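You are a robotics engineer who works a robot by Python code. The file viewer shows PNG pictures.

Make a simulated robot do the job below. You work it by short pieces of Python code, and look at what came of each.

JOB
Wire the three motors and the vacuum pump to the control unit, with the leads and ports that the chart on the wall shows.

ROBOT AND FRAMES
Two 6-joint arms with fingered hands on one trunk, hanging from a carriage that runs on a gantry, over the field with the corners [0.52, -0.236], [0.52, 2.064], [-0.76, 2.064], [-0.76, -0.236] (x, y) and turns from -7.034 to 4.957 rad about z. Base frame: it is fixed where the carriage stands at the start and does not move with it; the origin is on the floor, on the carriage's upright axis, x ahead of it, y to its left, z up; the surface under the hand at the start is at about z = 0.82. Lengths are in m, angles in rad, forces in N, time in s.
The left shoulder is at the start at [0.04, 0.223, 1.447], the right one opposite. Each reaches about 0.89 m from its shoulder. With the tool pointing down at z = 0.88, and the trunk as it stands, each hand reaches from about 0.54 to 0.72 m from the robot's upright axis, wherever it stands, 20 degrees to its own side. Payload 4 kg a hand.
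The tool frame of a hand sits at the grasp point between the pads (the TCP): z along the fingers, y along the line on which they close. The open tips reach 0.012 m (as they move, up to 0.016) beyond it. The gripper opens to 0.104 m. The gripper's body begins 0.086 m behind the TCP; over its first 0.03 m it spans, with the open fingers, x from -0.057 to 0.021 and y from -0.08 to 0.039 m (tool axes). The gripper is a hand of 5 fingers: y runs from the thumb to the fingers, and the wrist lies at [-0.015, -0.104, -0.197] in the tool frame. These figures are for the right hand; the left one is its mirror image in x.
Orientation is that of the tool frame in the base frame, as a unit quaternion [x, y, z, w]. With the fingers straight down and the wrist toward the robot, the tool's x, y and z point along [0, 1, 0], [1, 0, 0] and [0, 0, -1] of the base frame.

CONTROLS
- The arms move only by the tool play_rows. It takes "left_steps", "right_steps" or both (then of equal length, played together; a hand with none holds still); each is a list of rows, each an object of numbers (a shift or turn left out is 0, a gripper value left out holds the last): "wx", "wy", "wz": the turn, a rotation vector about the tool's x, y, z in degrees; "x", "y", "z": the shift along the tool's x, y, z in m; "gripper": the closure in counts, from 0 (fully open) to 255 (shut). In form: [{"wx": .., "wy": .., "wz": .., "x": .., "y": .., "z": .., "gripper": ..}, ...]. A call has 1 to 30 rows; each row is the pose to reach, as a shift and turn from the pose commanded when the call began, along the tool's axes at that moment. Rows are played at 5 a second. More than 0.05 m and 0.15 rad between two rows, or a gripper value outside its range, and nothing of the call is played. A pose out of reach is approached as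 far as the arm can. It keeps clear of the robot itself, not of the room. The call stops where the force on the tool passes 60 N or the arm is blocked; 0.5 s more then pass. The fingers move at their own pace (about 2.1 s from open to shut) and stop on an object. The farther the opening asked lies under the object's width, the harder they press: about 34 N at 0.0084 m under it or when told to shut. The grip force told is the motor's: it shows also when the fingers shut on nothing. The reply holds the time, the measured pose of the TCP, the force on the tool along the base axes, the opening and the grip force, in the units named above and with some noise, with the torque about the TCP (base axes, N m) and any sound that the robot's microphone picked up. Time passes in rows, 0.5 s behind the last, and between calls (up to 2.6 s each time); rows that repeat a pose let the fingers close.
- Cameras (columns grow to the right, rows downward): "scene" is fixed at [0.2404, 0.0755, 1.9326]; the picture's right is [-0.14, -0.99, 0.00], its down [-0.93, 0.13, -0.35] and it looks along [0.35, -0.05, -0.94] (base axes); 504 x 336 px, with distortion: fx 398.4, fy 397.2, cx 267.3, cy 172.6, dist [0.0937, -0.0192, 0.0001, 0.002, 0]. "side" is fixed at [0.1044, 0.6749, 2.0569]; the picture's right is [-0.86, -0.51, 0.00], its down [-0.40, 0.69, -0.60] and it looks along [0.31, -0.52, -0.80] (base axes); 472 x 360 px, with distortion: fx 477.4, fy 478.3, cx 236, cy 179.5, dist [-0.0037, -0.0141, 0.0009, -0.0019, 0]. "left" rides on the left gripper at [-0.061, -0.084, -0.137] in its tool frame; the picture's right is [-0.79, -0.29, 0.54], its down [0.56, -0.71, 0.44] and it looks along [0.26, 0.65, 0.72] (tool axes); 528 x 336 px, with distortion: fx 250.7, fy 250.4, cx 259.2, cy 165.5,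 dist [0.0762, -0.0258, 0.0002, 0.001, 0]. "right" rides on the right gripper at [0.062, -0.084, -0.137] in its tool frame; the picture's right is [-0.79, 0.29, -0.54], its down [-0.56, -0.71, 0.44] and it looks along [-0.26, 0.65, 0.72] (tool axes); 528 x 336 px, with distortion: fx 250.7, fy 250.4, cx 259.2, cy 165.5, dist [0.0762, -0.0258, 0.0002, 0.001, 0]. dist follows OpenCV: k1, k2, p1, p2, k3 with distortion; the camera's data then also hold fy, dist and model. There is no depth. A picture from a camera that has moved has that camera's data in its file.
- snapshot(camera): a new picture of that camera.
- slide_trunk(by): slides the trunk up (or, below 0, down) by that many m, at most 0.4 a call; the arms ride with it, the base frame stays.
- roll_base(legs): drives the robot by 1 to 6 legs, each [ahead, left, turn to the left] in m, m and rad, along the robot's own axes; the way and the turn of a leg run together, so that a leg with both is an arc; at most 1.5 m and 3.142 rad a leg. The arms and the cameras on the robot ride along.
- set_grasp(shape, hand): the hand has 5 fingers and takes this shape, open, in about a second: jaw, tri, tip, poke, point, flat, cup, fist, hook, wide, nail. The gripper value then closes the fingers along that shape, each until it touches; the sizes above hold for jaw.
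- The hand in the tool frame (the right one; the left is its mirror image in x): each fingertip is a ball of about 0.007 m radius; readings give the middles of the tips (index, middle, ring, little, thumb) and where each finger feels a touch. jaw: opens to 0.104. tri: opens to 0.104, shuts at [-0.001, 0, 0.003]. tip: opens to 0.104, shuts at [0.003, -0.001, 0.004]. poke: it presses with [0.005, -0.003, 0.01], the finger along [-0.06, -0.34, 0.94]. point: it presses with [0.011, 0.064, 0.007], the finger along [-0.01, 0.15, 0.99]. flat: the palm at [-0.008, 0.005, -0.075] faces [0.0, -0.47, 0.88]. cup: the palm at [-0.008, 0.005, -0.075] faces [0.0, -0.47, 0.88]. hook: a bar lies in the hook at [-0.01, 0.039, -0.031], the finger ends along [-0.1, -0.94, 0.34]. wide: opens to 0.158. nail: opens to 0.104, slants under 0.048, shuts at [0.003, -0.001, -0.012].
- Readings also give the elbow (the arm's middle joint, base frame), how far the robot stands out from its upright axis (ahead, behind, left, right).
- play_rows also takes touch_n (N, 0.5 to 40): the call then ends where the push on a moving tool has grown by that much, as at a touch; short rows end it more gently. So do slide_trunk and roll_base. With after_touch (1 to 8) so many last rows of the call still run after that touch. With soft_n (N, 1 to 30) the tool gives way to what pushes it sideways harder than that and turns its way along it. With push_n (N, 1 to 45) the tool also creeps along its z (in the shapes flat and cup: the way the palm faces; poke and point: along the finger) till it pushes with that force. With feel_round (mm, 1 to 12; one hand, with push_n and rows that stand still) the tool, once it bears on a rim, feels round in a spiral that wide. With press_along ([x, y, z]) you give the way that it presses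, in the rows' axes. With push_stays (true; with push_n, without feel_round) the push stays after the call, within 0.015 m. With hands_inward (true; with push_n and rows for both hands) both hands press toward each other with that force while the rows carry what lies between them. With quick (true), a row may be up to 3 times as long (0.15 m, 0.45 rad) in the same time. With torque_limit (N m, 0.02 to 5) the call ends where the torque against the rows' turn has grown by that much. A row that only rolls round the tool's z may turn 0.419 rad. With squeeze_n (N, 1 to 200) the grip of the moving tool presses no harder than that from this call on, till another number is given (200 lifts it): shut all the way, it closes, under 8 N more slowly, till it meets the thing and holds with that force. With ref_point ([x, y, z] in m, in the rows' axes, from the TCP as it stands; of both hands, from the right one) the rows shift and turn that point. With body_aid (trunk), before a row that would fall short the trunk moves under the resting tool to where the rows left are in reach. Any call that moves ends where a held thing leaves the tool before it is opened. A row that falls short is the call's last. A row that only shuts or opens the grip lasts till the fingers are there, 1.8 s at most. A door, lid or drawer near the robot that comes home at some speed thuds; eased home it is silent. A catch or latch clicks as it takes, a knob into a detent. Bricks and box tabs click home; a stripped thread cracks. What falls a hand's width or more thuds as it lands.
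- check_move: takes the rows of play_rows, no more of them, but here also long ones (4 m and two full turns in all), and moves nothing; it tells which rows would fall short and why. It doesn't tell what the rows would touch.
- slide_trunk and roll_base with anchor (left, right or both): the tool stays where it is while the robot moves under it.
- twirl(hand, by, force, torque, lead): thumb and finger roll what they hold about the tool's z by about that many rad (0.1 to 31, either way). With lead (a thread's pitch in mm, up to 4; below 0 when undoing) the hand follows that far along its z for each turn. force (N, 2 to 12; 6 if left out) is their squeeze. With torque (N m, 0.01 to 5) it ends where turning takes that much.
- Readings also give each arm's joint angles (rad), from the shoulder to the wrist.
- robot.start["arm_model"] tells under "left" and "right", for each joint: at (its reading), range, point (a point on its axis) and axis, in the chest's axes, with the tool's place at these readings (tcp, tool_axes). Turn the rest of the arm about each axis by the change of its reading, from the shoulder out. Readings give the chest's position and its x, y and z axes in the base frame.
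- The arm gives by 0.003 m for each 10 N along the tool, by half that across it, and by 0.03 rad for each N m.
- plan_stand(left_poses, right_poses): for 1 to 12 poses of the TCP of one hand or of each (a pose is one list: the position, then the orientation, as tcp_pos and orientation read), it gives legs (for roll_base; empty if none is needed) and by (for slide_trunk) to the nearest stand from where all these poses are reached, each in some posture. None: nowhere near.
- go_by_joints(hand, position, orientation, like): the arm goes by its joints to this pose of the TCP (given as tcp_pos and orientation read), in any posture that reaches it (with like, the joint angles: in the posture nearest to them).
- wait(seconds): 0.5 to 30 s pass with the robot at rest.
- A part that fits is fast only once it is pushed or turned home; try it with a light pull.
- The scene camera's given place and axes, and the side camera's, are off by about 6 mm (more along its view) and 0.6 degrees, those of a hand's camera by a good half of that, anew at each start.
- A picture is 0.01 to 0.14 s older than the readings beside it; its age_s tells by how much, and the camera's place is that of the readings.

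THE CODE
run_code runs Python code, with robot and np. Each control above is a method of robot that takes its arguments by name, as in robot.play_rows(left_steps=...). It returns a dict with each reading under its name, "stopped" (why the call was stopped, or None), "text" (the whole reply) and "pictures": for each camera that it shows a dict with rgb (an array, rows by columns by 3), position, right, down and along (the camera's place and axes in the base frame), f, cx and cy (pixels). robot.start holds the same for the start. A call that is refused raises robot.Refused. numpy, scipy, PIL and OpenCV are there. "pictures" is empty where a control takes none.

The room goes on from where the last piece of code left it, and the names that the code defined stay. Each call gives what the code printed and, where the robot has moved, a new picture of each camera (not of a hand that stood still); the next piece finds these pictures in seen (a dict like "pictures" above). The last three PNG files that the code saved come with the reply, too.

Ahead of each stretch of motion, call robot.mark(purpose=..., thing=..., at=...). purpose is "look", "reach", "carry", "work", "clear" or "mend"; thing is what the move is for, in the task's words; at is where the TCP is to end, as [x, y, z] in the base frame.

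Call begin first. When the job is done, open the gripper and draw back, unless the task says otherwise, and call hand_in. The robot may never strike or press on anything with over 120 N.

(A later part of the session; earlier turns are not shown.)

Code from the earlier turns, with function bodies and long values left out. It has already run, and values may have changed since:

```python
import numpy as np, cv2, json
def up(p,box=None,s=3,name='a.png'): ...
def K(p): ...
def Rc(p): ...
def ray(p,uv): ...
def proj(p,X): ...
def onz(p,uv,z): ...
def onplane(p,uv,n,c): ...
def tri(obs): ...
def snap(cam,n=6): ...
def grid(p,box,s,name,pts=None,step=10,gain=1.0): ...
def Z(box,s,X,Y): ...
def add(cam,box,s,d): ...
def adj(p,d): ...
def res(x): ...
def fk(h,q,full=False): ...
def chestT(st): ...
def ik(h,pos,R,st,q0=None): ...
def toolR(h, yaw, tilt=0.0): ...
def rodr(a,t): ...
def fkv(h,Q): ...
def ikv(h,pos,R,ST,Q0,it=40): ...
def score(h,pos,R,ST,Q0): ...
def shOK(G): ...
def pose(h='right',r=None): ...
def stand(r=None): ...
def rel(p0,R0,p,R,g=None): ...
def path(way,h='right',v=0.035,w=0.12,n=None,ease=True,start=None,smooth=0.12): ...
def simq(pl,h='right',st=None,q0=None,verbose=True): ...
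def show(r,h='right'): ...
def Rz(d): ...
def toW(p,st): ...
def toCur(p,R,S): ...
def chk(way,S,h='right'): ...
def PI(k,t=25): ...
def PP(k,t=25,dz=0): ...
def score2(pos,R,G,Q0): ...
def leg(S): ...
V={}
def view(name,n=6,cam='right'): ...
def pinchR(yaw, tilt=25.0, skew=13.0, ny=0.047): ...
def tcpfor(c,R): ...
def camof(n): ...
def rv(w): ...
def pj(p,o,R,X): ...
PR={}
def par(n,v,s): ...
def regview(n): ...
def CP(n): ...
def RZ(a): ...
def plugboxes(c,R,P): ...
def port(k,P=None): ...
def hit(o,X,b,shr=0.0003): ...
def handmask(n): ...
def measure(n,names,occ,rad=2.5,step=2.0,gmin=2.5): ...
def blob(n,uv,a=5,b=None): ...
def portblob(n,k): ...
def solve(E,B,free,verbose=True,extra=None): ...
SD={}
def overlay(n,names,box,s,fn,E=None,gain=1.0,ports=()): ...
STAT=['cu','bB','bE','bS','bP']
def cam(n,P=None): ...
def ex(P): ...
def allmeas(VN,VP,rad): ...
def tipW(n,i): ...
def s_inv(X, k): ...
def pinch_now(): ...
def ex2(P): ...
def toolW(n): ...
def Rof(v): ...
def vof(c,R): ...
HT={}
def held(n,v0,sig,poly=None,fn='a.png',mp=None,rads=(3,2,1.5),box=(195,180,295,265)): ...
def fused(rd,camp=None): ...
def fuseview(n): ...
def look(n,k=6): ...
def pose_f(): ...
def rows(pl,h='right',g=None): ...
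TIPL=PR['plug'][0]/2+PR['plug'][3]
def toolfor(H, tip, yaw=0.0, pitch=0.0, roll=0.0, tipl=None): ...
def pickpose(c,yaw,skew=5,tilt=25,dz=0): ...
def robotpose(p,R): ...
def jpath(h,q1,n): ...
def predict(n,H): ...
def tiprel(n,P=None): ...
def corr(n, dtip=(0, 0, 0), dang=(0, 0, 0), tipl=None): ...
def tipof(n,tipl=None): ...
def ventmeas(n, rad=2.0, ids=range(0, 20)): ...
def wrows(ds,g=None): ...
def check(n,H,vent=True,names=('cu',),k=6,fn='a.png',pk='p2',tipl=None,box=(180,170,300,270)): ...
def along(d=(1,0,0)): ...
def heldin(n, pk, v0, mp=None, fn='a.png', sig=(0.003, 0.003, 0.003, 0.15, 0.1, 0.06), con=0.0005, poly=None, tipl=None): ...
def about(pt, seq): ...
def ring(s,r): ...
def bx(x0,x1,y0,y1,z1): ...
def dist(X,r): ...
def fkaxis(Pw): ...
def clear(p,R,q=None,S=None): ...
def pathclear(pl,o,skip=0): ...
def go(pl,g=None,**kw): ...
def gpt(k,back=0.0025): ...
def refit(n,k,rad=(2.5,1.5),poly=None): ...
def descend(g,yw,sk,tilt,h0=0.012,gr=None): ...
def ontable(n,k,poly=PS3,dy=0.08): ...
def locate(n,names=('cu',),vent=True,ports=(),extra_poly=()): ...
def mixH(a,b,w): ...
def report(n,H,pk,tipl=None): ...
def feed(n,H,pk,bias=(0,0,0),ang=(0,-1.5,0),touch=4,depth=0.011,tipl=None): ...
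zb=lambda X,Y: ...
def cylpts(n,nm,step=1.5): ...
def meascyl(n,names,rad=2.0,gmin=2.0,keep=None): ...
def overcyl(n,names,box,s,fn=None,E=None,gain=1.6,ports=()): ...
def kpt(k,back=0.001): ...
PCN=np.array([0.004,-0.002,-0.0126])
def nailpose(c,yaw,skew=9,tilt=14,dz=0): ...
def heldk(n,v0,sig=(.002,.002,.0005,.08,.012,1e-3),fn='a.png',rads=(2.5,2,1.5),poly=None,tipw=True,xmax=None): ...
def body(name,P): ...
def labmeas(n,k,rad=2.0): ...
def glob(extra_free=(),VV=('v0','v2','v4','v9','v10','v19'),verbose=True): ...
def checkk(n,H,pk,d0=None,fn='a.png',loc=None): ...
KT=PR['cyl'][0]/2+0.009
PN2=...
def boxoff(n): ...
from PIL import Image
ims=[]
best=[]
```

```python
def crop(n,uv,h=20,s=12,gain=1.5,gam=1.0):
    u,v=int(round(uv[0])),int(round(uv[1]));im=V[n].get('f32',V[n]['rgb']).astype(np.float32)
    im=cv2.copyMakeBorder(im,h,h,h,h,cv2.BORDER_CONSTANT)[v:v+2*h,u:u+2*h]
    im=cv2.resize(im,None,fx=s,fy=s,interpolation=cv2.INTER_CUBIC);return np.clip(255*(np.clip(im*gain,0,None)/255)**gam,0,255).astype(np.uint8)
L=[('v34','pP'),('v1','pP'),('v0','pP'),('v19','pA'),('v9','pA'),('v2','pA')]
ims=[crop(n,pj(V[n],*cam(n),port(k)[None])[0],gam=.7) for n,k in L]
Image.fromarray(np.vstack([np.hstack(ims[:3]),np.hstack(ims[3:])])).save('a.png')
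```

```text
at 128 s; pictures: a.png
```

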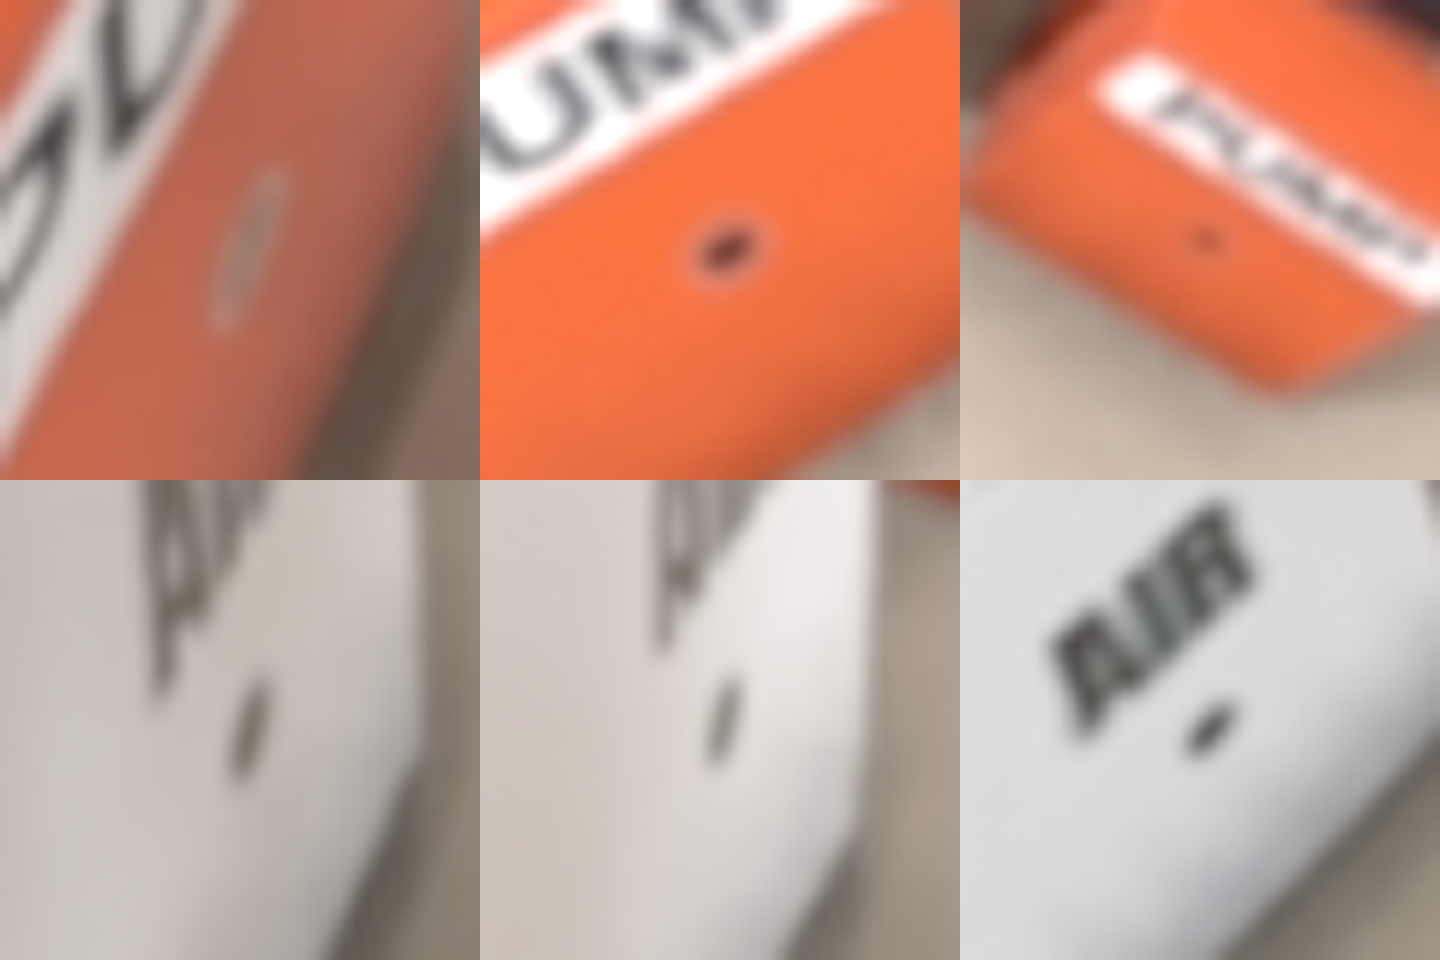

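```python
for n in ['v%d'%i for i in range(6,43)]:
    rd=V[n]['rd'];t=np.array(rd['right_fingertips'])
    print(n,rd['clock'],rd['right_shape'],'N',rd['right_finger_force'],'F',rd['right_ft_force'],'idx',(t[0]*1e3).round(1),'th',(t[4]*1e3).round(1),'plug',(HT[n][1][:,0].round(2),(tiprel(n)*1e3).round(1).tolist()) if n in HT else '')
print(PCN)
```

```text
v6 17.3 tip N 0.0 F [0.4, 0.0, 0.5] idx [ 6.8 21.9  4.4] th [ -0.1 -23.4   3.1] plug 
v7 18.8 tip N 30.4 F [-0.1, -1.9, 2.9] idx [ 5.6 10.1  4.7] th [ -6. -13.   2.] plug (array([ 0.81, -0.43,  0.4 ]), [[-1.8, -11.6, 4.3], [-2.3, 14.3, 2.1]])
v8 21.9 tip N 12.9 F [0.4, -0.5, -0.2] idx [ 6.  11.2  4.4] th [  1.7 -15.3   2.8] plug (array([ 0.93, -0.08,  0.37]), [[-1.1, -11.9, 4.8], [-3.5, 14.8, 7.0]])
v9 24.6 tip N 12.8 F [0.0, 0.1, 0.3] idx [ 5.5 10.1  3.6] th [ -0.2 -15.9   2.4] plug (array([ 0.9 , -0.19,  0.39]), [[-1.0, -11.1, 5.4], [-1.7, 15.4, 7.0]])
v10 26.2 tip N 13.3 F [-0.6, 0.9, -0.4] idx [ 5.5 10.1  3.6] th [ -0.2 -15.9   2.4] plug (array([ 0.88, -0.16,  0.44]), [[-1.2, -11.2, 5.2], [-1.8, 15.5, 6.1]])
v11 28.9 tip N 22.9 F [-1.2, -0.4, 0.8] idx [ 5.5 10.1  3.6] th [ -0.3 -15.    2.9] plug 
v12 45.7 tip N 29.6 F [-5.7, -3.7, -2.7] idx [ 6.3 10.9  3.2] th [  0.9 -13.5   1.8] plug (array([ 0.86, -0.23,  0.45]), [[-0.2, -10.7, 6.3], [0.1, 14.3, 7.2]])
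v13 47.8 tip N 30.0 F [-12.4, -2.8, 2.2] idx [ 6.3 10.9  3.2] th [  0.9 -13.5   1.8] plug 
v14 50.2 tip N 30.4 F [-12.4, -0.6, 1.4] idx [ 6.3 10.9  3.2] th [  0.2 -14.4   1.9] plug 
v15 51.6 tip N 30.1 F [4.3, -0.9, -2.4] idx [ 6.3 10.9  3.2] th [  2.2 -14.6   1.7] plug 
v16 58.0 tip N 0.1 F [0.7, 0.6, 0.8] idx [ 7.2 22.1  4.1] th [ -0.1 -23.5   2.5] plug 
v17 61.2 tip N 0.1 F [0.4, -0.2, 0.5] idx [ 7.2 22.1  4.1] th [ -0.1 -23.5   2.5] plug 
v18 62.5 tip N 6.6 F [-0.4, -1.2, 0.6] idx [ 7.  13.4  4.6] th [ -0.6 -13.8   2.9] plug (array([ 0.91, -0.13,  0.38]), [[-2.2, -12.8, 3.5], [-6.1, 15.2, 3.1]])
v19 66.8 tip N 6.4 F [0.8, -0.6, 0.6] idx [ 7.2 13.7  3.7] th [  0.3 -14.    3.8] plug (array([ 0.91, -0.2 ,  0.35]), [[-1.8, -12.7, 4.9], [-2.5, 15.8, 2.5]])
v20 71.3 tip N 12.0 F [-0.1, -0.2, -0.3] idx [ 7.1 12.2  3.7] th [ -1.1 -12.9   3.3] plug (array([ 0.91, -0.21,  0.35]), [[-2.3, -11.5, 4.9], [-4.5, 14.7, 2.6]])
v21 79.9 tip N 28.0 F [-1.0, -1.6, -0.9] idx [ 7.  12.8  3.2] th [ -2.2 -12.    2.1] plug (array([ 0.88, -0.28,  0.39]), [[-1.6, -12.5, 4.2], [-3.3, 13.9, 3.1]])
v22 81.5 tip N 27.7 F [-7.2, -1.8, -0.3] idx [ 6.5 13.3  4.4] th [ -2.2 -12.    2.1] plug (array([ 0.89, -0.32,  0.33]), [[-2.3, -12.5, 3.0], [-2.5, 14.3, 3.8]])
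v23 83.4 tip N 28.0 F [-10.6, 0.8, 1.7] idx [ 7.1 13.1  2.2] th [ -1.6 -11.6   2.4] plug 
v24 85.3 tip N 28.4 F [-13.8, 1.6, 3.8] idx [ 7.1 13.1  2.2] th [ -0.2 -11.5   3.8] plug 
v25 87.0 tip N 28.1 F [3.7, 2.8, -0.9] idx [ 7.3 11.9  2.8] th [  1.6 -13.4   3.2] plug 
v26 92.9 tip N 0.1 F [-0.4, 1.2, -0.1] idx [ 6.8 17.8  5.3] th [ -0.1 -19.6   3.2] plug 
v27 96.1 tip N 0.0 F [0.4, 0.4, -0.1] idx [ 6.8 17.8  5.3] th [  0.1 -19.2   3.2] plug 
v28 97.6 tip N 5.5 F [0.7, 0.0, 3.1] idx [5.8 7.  2.8] th [-2.7 -7.8  2.3] plug 
v29 101.0 nail N 0.1 F [-0.5, -0.5, 0.0] idx [10.7 56.5  4. ] th [ -0.6 -59.1   2.4] plug 
v30 103.3 nail N 0.1 F [0.5, 0.0, 0.7] idx [  6.8  15.7 -11.8] th [  1.5 -20.4 -13.5] plug 
v31 105.2 nail N 0.0 F [0.6, -0.5, -0.4] idx [  7.8  18.3 -11.7] th [  0.9 -19.1 -12.3] plug 
v32 109.0 nail N 6.7 F [-0.8, 0.2, 3.1] idx [  6.9   8.3 -12.7] th [  1.3 -13.3 -14. ] plug 
v33 110.3 nail N 7.4 F [-1.1, 0.7, -0.1] idx [  6.5   6.9 -12.1] th [  1.3 -13.3 -14. ] plug (array([ 0.95, -0.19,  0.23]), [[-2.4, -9.5, 2.0], [-3.9, 11.4, 2.7]])
v34 113.8 nail N 16.4 F [0.8, 0.5, -0.6] idx [  7.    6.7 -12. ] th [  0.4 -11.4 -13. ] plug (array([ 0.95, -0.19,  0.23]), [[-0.8, -10.5, 2.0], [-3.8, 8.6, 1.5]])
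v35 115.4 nail N 16.4 F [0.0, 0.0, -0.3] idx [  7.    6.7 -12. ] th [  0.4 -11.4 -13. ] plug (array([ 0.96, -0.15,  0.23]), [[-0.7, -10.1, 2.0], [-4.5, 8.8, 1.4]])
v36 118.7 nail N 15.9 F [-2.7, 0.1, 0.3] idx [  7.    6.7 -12. ] th [  0.6 -11.8 -13. ] plug 
v37 120.1 nail N 22.4 F [-7.3, -0.5, -0.1] idx [  7.    6.7 -12. ] th [ -0.9 -11.1 -13.3] plug 
v38 122.2 nail N 26.4 F [-12.7, -1.2, 0.8] idx [  7.    6.7 -12. ] th [ -1.9 -10.9 -13.3] plug 
v39 124.1 nail N 29.8 F [-17.5, -0.5, 1.8] idx [  7.    6.7 -12. ] th [ -1.2 -10.2 -14.1] plug 
v40 126.1 nail N 30.0 F [-20.7, -4.2, 0.1] idx [  6.4   7.5 -12.5] th [ -6.6  -8.4 -16. ] plug 
v41 128.0 nail N 16.1 F [0.5, 0.3, 0.0] idx [  7.6   6.9 -11.6] th [ -3.4  -9.7 -13.7] plug (array([ 0.95, -0.22,  0.23]), [[4.5, -10.7, 1.7], [-2.7, 8.0, 1.2]])
v42 128.0 nail N 16.1 F [0.5, 0.3, 0.0] idx [  7.6   6.9 -11.6] th [ -3.4  -9.7 -13.7] plug (array([ 0.95, -0.21,  0.23]), [[4.8, -10.5, 1.7], [-2.7, 8.0, 1.2]])
[ 0.004  -0.002  -0.0126]
at 128 s; pictures: none, as the robot has not moved
```

```python
robot.mark(purpose='mend',thing='black lead plug for the PUMP port',at=[0.592,-0.365,0.850])
r=show(robot.play_rows(right_steps=[dict(gripper=255)]*2,squeeze_n=5))
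look('v43',8);PR['d_v43']=PR['d_v41'].copy()
overcyl('v43',[],(205,170,305,255),10,'b.png',gain=1.6)
heldk('v43',predict('v43',HT['v42']),sig=(.002,.002,.0005,.2,.012,1e-3),poly=PN2,rads=(3,2.5,2,1.5))
report('v43',HT['v43'],'pP',KT)
```

```text
t 128.9 stopped: None | pos [0.5918, -0.3654, 0.8502] q [0.989, -0.087, 0.122, 0.01] F [-0.4, 0.6, -0.9] M [0.0, 0.01, 0.01] w 0.0036 grip 5.4
    right_mean force: [-0.12, -0.1, -0.11]
    right_fingertips: [[0.0064, 0.0076, -0.0125], [-0.0096, -0.0025, -0.0575], [-0.0266, -0.0037, -0.0652], [-0.0429, -0.007, -0.0703], [-0.0038, -0.0107, -0.0138]]
    right_touch: [[0.006, 0.0026, -0.0098], -, -, -, [-0.0025, -0.0057, -0.0111]]
    right_joint angles: [-0.182, 0.67, 0.0, 1.431, 0.009, -0.979, 1.677]
    right joints allow a turn about the tool's z of: [1.92, -0.873]
v43 centre [ 0.5902 -0.3615  0.8614] yaw,pitch [ 3.3 -0.2] sd [0.28 0.29 0.49] [0.6 0.7] in tool [ 0.0002 -0.0033 -0.0116] [ 0.9446 -0.234   0.2303] tips [[3.1, -11.9, 2.3], [-2.6, 8.2, 1.2]]
v43 tip-port mm [-8.24  4.6   1.77] ypr [ 3.3 -0.2  0. ]
at 129 s; pictures: scene, side, b.png, a.png
```

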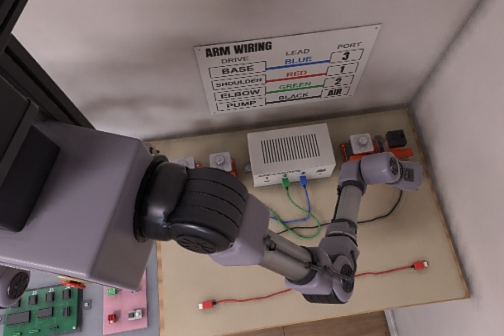

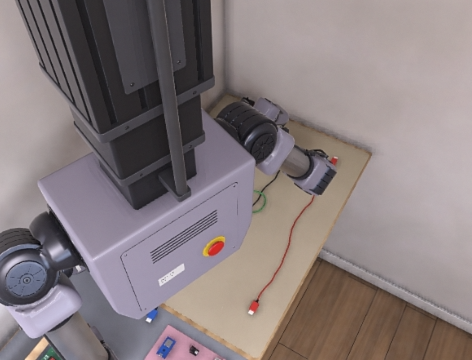

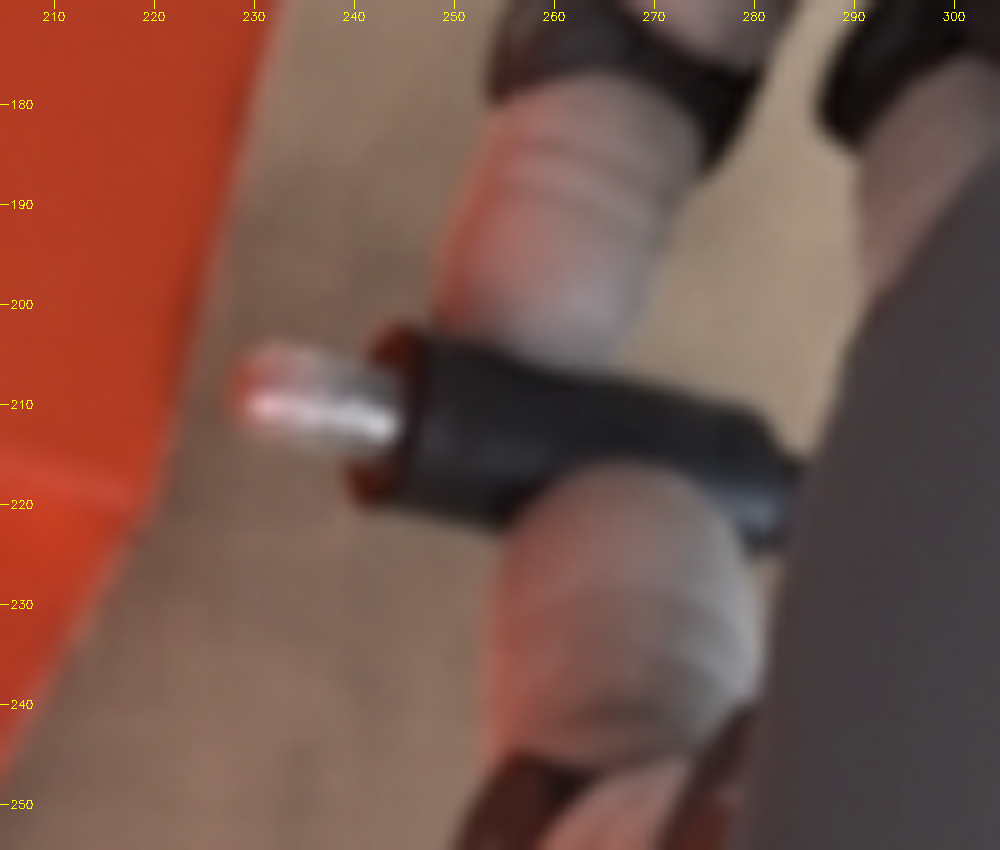

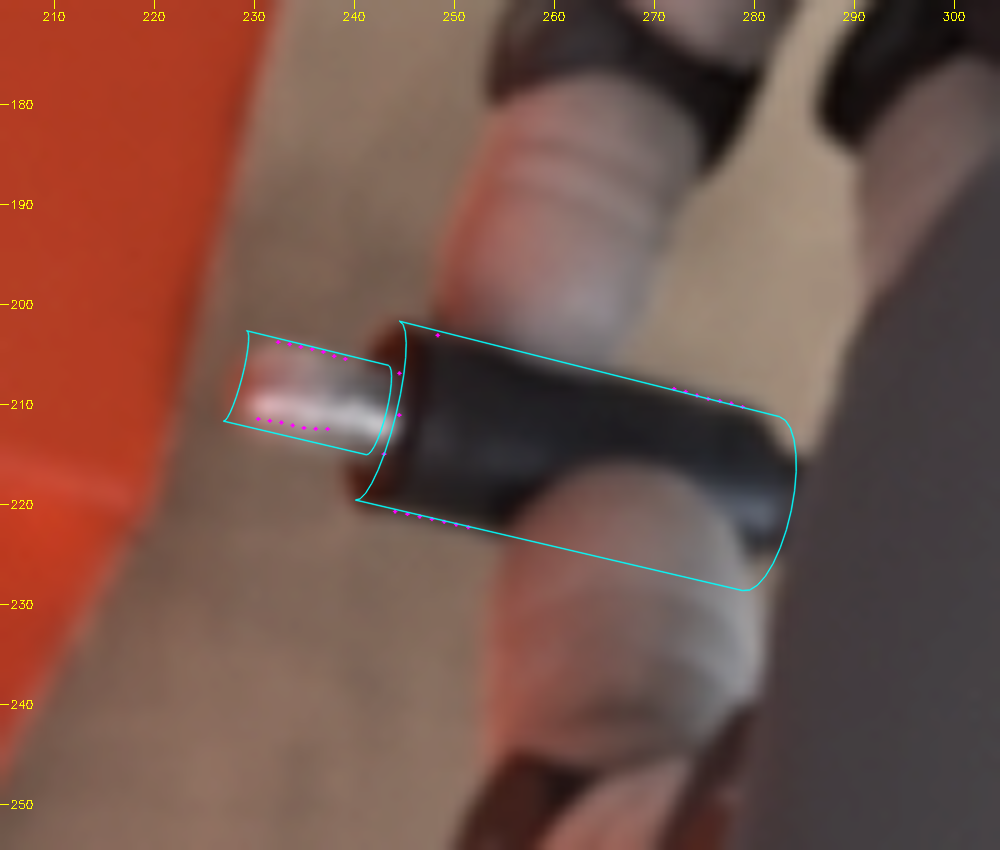

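```python
look('v44',24);PR['d_v44']=PR['d_v41'].copy()
def enh(n,box,s,lo=0,hi=90,gam=.7):
    im=V[n]['f32'][box[1]:box[3],box[0]:box[2]].astype(np.float32);im=cv2.resize(im,None,fx=s,fy=s,interpolation=cv2.INTER_CUBIC)
    return (255*np.clip((im-lo)/(hi-lo),0,1)**gam).astype(np.uint8)
A=enh('v44',(220,190,295,232),18,10,110);B=enh('v35',(213,186,288,228),18,10,110)
Image.fromarray(np.vstack([A,B])).save('a.png')
Image.fromarray(np.vstack([enh('v34',(213,186,288,228),18,10,110),enh('v33',(213,186,288,228),18,10,110)])).save('b.png')
print(PR['cyl'])
```

```text
[0.0255 0.011  0.009  0.0055]
at 129 s; pictures: a.png, b.png
```

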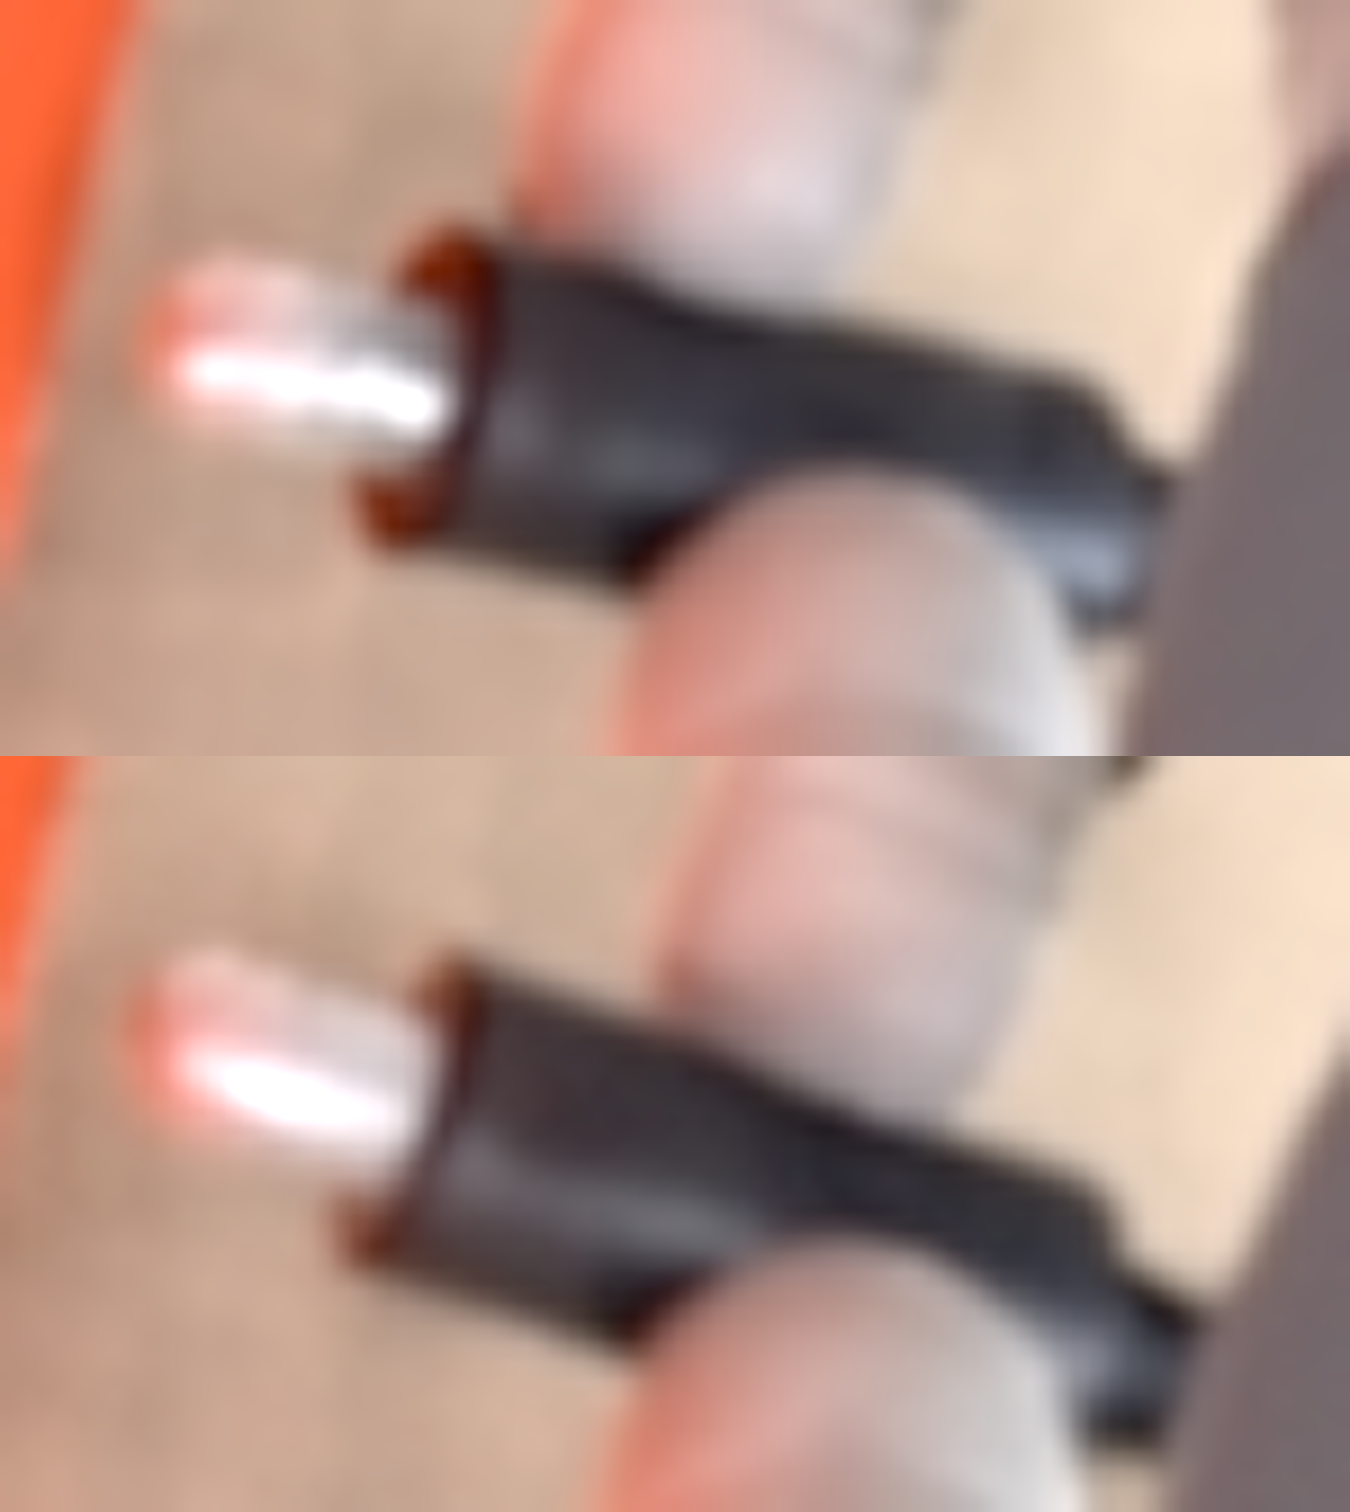

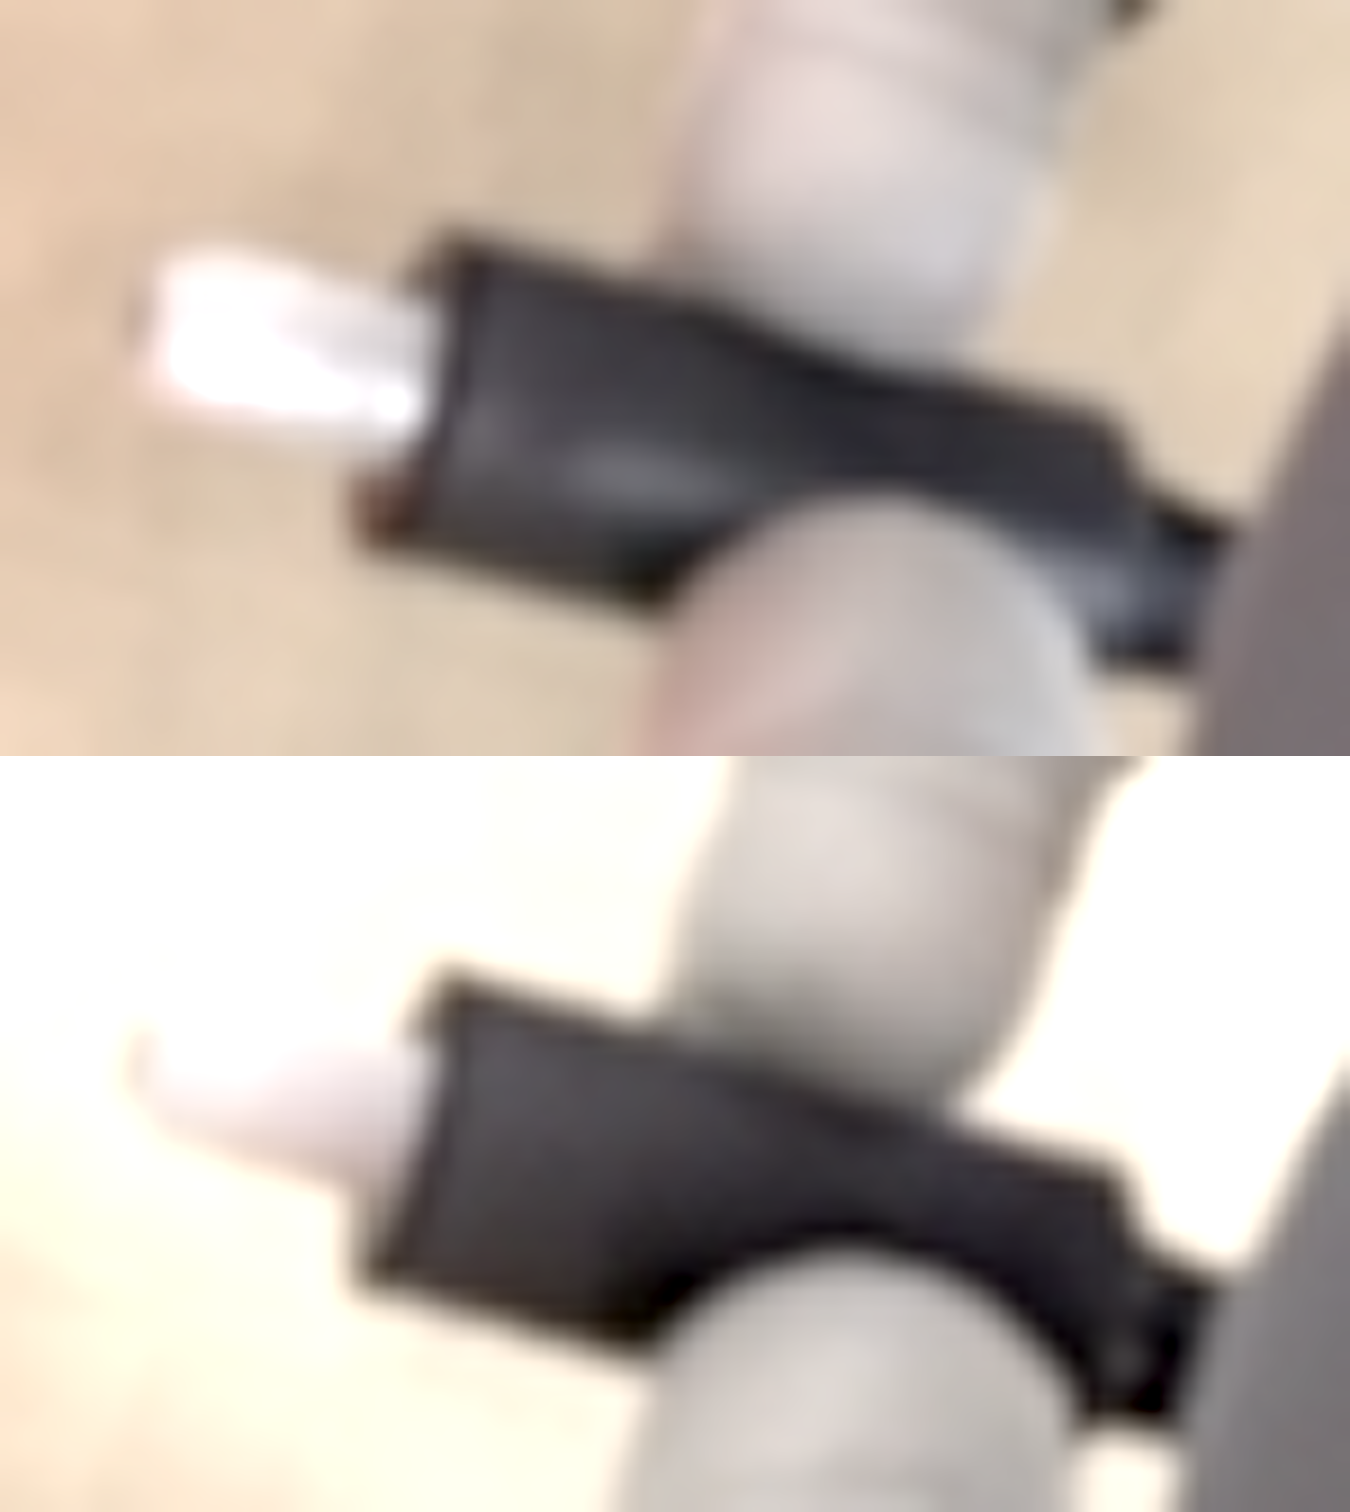

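```python
from scipy.ndimage import gaussian_filter
def rays(n,box,ss):
    p=V[n];us=(np.arange(box[0]*ss,box[2]*ss)+.5)/ss-.5;vs=(np.arange(box[1]*ss,box[3]*ss)+.5)/ss-.5
    U,W=np.meshgrid(us,vs);K=np.array([[p['f'],0,p['cx']],[0,p.get('fy',p['f']),p['cy']],[0,0,1.]])
    xy=cv2.undistortPoints(np.stack([U,W],-1).reshape(-1,1,2),K,np.array(p['dist'],float)).reshape(U.shape+(2,))
    d=np.concatenate([xy,np.ones(U.shape+(1,))],-1);return d/np.linalg.norm(d,axis=-1,keepdims=True)
def rcyl(ol,dl,x0,x1,r):
    # soft ray cast of a cylinder along x: returns t, part (1 side, 2 front), angle
    a=dl[...,1]**2+dl[...,2]**2;b=ol[1]*dl[...,1]+ol[2]*dl[...,2];c=ol[1]**2+ol[2]**2-r*r;D=b*b-a*c
    t=(-b-np.sqrt(np.clip(D,0,None)))/a;x=ol[0]+t*dl[...,0];side=(D>0)&(x>x0)&(x<x1)
    tf=(x1-ol[0])/dl[...,0];y=ol[1]+tf*dl[...,1];z=ol[2]+tf*dl[...,2];fr=(y*y+z*z<r*r)&(ol[0]>x1)
    T=np.where(fr,tf,np.where(side,t,np.inf));part=np.where(fr,2,np.where(side,1,0))
    s=(ol[1]*dl[...,2]-ol[2]*dl[...,1])/np.sqrt(a)/r
    return T,part,s,x
def synth(n,v,box,D,ss,sig,geo):
    o,R=cam(n);Rb=Rof(v);ol=(o-v[:3])@Rb;dl=D@R.T@Rb;L,rb,lt,rt=geo
    T1,p1,s1,x1=rcyl(ol,dl,-L/2,L/2,rb);T2,p2,s2,x2=rcyl(ol,dl,L/2,L/2+lt,rt)
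    tip=T2<T1;side=(p1==1)&~tip;face=(p1==2)&~tip;bg=~(tip|side|face)
    H,W=bg.shape;yy,xx=np.mgrid[-1:1:H*1j,-1:1:W*1j];Bs=[bg*f for f in (1,xx,yy,xx*xx,xx*yy,yy*yy)]+[face*1.]
    hat=lambda s,k:[np.clip(1-np.abs(np.clip(s,-1,1)-c)*(k-1)/2,0,1) for c in np.linspace(-1,1,k)]
    Bs+=[side*h for h in hat(s1,4)];u=np.clip((x2-L/2)/lt,0,1)
    for h in hat(s2,4): Bs+=[tip*h*u,tip*h*(1-u)]
    Bs=np.array(Bs,np.float32).reshape(len(Bs),H//ss,ss,W//ss,ss).mean((2,4))
    return np.array([cv2.GaussianBlur(b,(0,0),sig) for b in Bs])
def fingermask(n,box,rad=(0.0098,0.0098)):
    return None
def rfit(n,v0,box,excl,sig=0.75,geo=(0.0255,0.0055,0.009,0.00275),ss=8,gam=1.0,tilts=None,fn=None):
    D=rays(n,box,ss);I=(V[n]['f32'][box[1]:box[3],box[0]:box[2]]/255.)**gam
    m=np.ones(I.shape[:2],np.uint8)
    for pl in excl: cv2.fillPoly(m,[np.array(pl,np.int32)-box[:2]],0)
    m=m>0;m[:2]=m[-2:]=False;m[:,:2]=m[:,-2:]=False
    o,R=cam(n);a0=Rof(v0)[:,0];f0=v0[:3]+a0*geo[0]/2;ray=(o-f0)/np.linalg.norm(o-f0);e2=np.cross(ray,a0);e2/=np.linalg.norm(e2);e3=np.cross(a0,e2)
    def vv(x,tl):
        a=a0+e2*x[2]*.02+e3*np.tan(np.radians(tl));a/=np.linalg.norm(a);f=f0+(a0*x[0]+e2*x[1])*3e-4+e3*0.011*np.sin(np.radians(tl))
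        return np.r_[f-a*geo[0]/2,np.arctan2(a[1],a[0]),-np.arcsin(a[2]),0]
    def res(x,tl,full=False):
        B=synth(n,vv(x,tl),box,D,ss,sig,geo);A=B[:,m].T;C=np.linalg.solve(A.T@A+1e-4*np.eye(len(B)),A.T@I[m])
        if full: return np.einsum('kij,kc->ijc',B,C)
        return ((A@C-I[m])*100).ravel()
    out=[];x=np.zeros(3)
    for tl in tilts:
        for it in range(4):
            r0=res(x,tl);J=np.array([(res(x+.4*e,tl)-res(x-.4*e,tl))/.8 for e in np.eye(3)]).T;x=x-np.linalg.lstsq(J,r0,rcond=None)[0]
        out.append((np.sqrt(np.mean(res(x,tl)**2)),tl,x.copy()))
    c=np.array([a[0] for a in out]);j=int(np.clip(c.argmin(),1,len(c)-2));pf=np.polyfit(tilts[j-1:j+2],c[j-1:j+2]**2,2);tl=-pf[1]/2/pf[0];v=vv(out[j][2],tl)
    print(n,'rms',c.round(2),'tilt %.1f'%tl,'yaw,pitch',np.degrees(v[3:5]).round(1))
    S=res(out[j][2],tl,True);up=lambda a:cv2.resize(np.clip(a,0,1).astype(np.float32)**(.7/gam)*330,None,fx=12,fy=12,interpolation=cv2.INTER_CUBIC).clip(0,255).astype(np.uint8)
    return v,np.hstack([up(I*(.6+.4*m[...,None])),up(S)])
PR['hv44']=predict('v44',HT['v43'])
ims=[];RF={}
for n,box,ex in [('v33',(215,190,252,226),[[(246,190),(252,190),(252,202),(246,202)],[(244,214),(252,210),(252,226),(244,226)]]),
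                 ('v34',(215,190,252,226),[[(246,190),(252,190),(252,202),(246,202)],[(245,214),(252,210),(252,226),(245,226)]]),
                 ('v35',(217,188,252,224),[[(246,188),(252,188),(252,201),(246,201)],[(245,214),(252,210),(252,226),(245,226)],[(215,188),(221,188),(218,200),(215,210)]]),
                 ('v44',(224,193,261,229),[[(246,193),(261,193),(261,206),(249,204),(246,200)],[(252,217),(261,212),(261,229),(251,229)],[(222,193),(228,193),(225,208),(222,215)]])]:
    RF[n],im=rfit(n,PR['h'+n],box,ex,tilts=np.arange(-9,19,3.));ims.append(im)
W=max(a.shape[1] for a in ims);Image.fromarray(np.vstack([np.pad(a,((0,0),(0,W-a.shape[1]),(0,0))) for a in ims])).save('a.png')
```

```text
v33 rms [1.79 1.56 1.26 1.09 1.14 1.35 1.62 1.84 2.01 2.11] tilt 0.8 yaw,pitch [-79.1  -0.9]
v34 rms [1.75 1.64 1.6  1.57 1.62 1.73 1.88 2.04 2.19 2.19] tilt -0.5 yaw,pitch [0.5 1. ]
v35 rms [1.96 1.79 1.77 1.77 1.79 1.84 1.91 1.97 1.97 1.97] tilt -1.3 yaw,pitch [-4.1  0.7]
v44 rms [2.14 2.04 1.98 1.92 1.89 1.9  1.95 2.05 2.19 2.34] tilt 3.9 yaw,pitch [ 6.4 -3. ]
at 129 s; pictures: a.png
```

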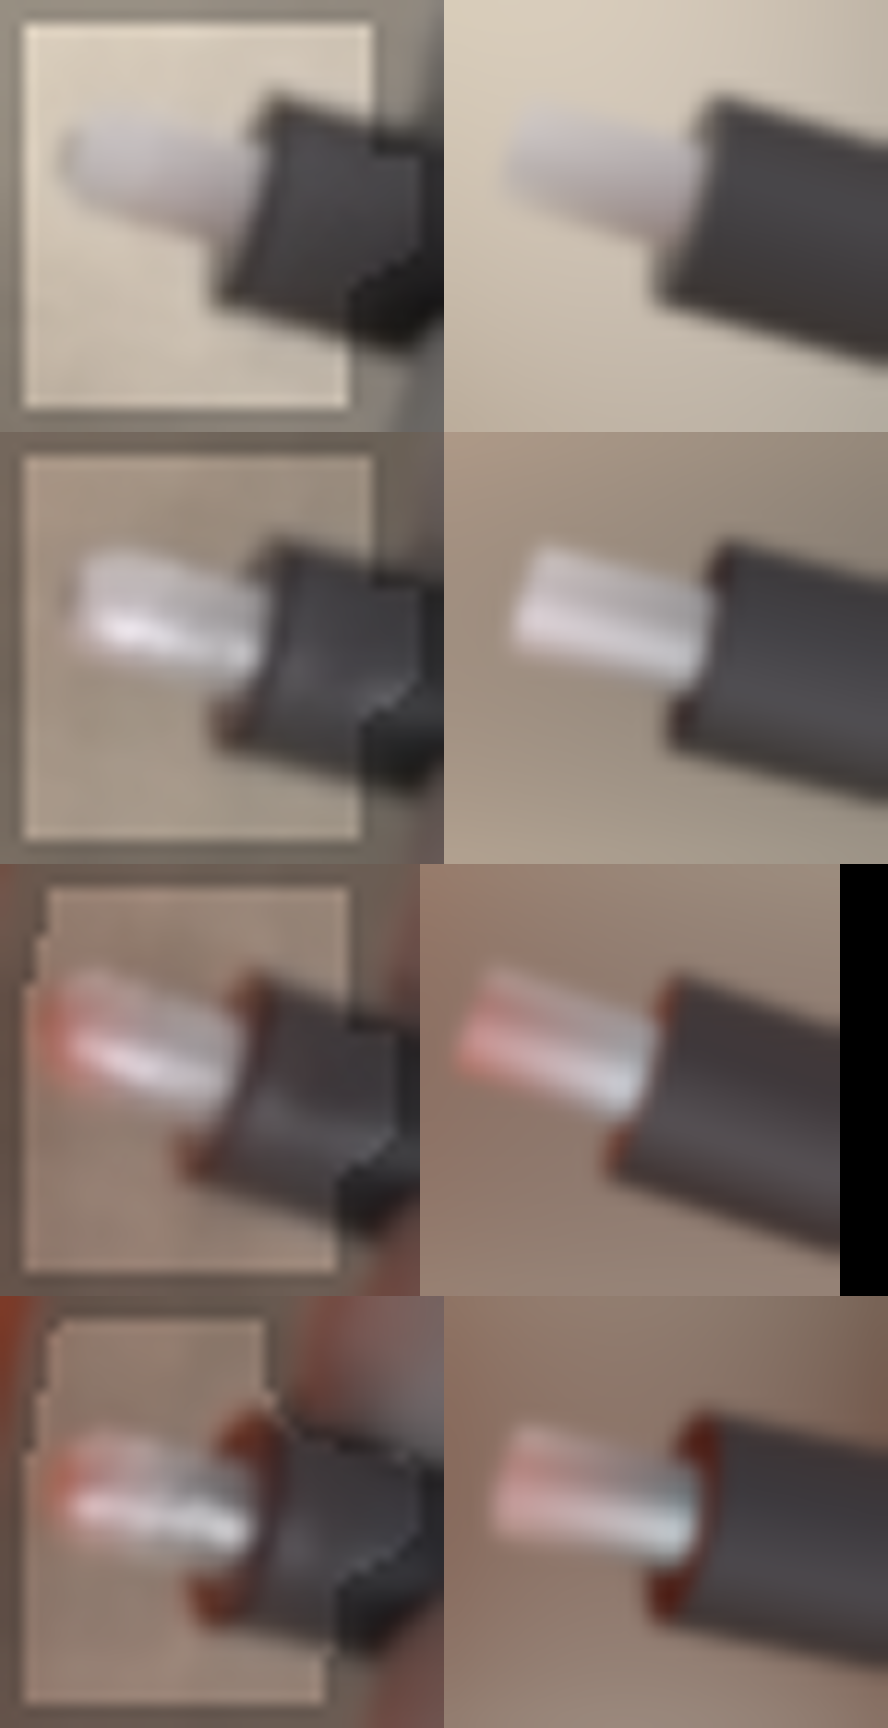

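```python
def facefit(n,v0,half=(4.5,4.0),tilts=np.arange(-9,19,3.),sig=.75,gam=1.0,ex=()):
    o,R=cam(n);Rb=Rof(v0);f=v0[:3]+Rb[:,0]*.01275;u=pj(V[n],o,R,np.array([f,f+Rb[:,0]*1e-3]));a=(u[1]-u[0]);a/=np.linalg.norm(a);b=np.array([-a[1],a[0]]);c=u[0]
    box=(int(c[0])-14,int(c[1])-17,int(c[0])+14,int(c[1])+17)
    big=lambda s,h:[c+a*s*h+b*40,c+a*s*h-b*40,c+a*s*40-b*40,c+a*s*40+b*40]
    big2=lambda s:[c+b*s*12.5+a*40,c+b*s*12.5-a*40,c+b*s*40-a*40,c+b*s*40+a*40]
    E=[np.round(big(1,half[0]+2)),np.round(big(-1,half[1]+2)),np.round(big2(1)),np.round(big2(-1))]+list(ex)
    return rfit(n,v0,box,E,sig=sig,gam=gam,tilts=tilts)
ims=[]
for sig,gam in ((.65,1.),(.65,2.2),(.8,2.2)):
  row=[]
  for n in ('v33','v34','v35','v44'):
    v,im=facefit(n,PR['h'+n],sig=sig,gam=gam,ex=[[(247,190),(261,190),(261,206),(249,203),(247,200)]] if n=='v44' else []);row.append(im)
  ims.append(np.vstack(row))
Image.fromarray(np.hstack(ims[:2])).save('a.png')
```

```text
v33 rms [2.51 1.97 1.36 0.87 1.14 1.7  2.24 2.64 2.91 3.06] tilt 0.5 yaw,pitch [-78.7  -0.4]
v34 rms [2.22 2.02 1.74 1.41 1.19 1.16 1.48 1.89 2.39 2.87] tilt 4.7 yaw,pitch [ 3.2 -3.4]
v35 rms [1.86 1.55 1.38 1.19 1.04 1.06 1.28 1.58 1.93 2.23] tilt 4.1 yaw,pitch [-0.9 -3.7]
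v44 rms [2.55 2.31 2.13 1.93 1.72 1.58 1.56 1.73 2.06 2.41] tilt 7.8 yaw,pitch [ 6.8 -7.2]
v33 rms [1.25 1.07 0.85 0.71 0.73 0.86 1.01 1.14 1.23 1.3 ] tilt 1.1 yaw,pitch [-78.1  -0.8]
v34 rms [0.95 0.89 0.81 0.72 0.64 0.62 0.67 0.79 0.95 1.11] tilt 5.4 yaw,pitch [ 3.7 -3.9]
v35 rms [0.64 0.58 0.54 0.48 0.45 0.45 0.5  0.57 0.66 0.73] tilt 4.5 yaw,pitch [-0.2 -3.8]
v44 rms [0.86 0.84 0.8  0.77 0.73 0.71 0.73 0.78 0.86 0.95] tilt 6.0 yaw,pitch [ 5.8 -5.8]
v33 rms [1.16 1.   0.83 0.71 0.73 0.83 0.96 1.09 1.18 1.26] tilt 1.3 yaw,pitch [-78.2  -0.9]
v34 rms [0.93 0.88 0.8  0.72 0.66 0.63 0.68 0.78 0.93 1.07] tilt 5.4 yaw,pitch [ 3.9 -3.9]
v35 rms [0.62 0.54 0.51 0.46 0.44 0.45 0.49 0.55 0.63 0.7 ] tilt 4.1 yaw,pitch [-0.2 -3.3]
v44 rms [0.86 0.83 0.8  0.77 0.74 0.72 0.74 0.79 0.86 0.94] tilt 6.1 yaw,pitch [ 6.1 -5.6]
at 129 s; pictures: a.png
```

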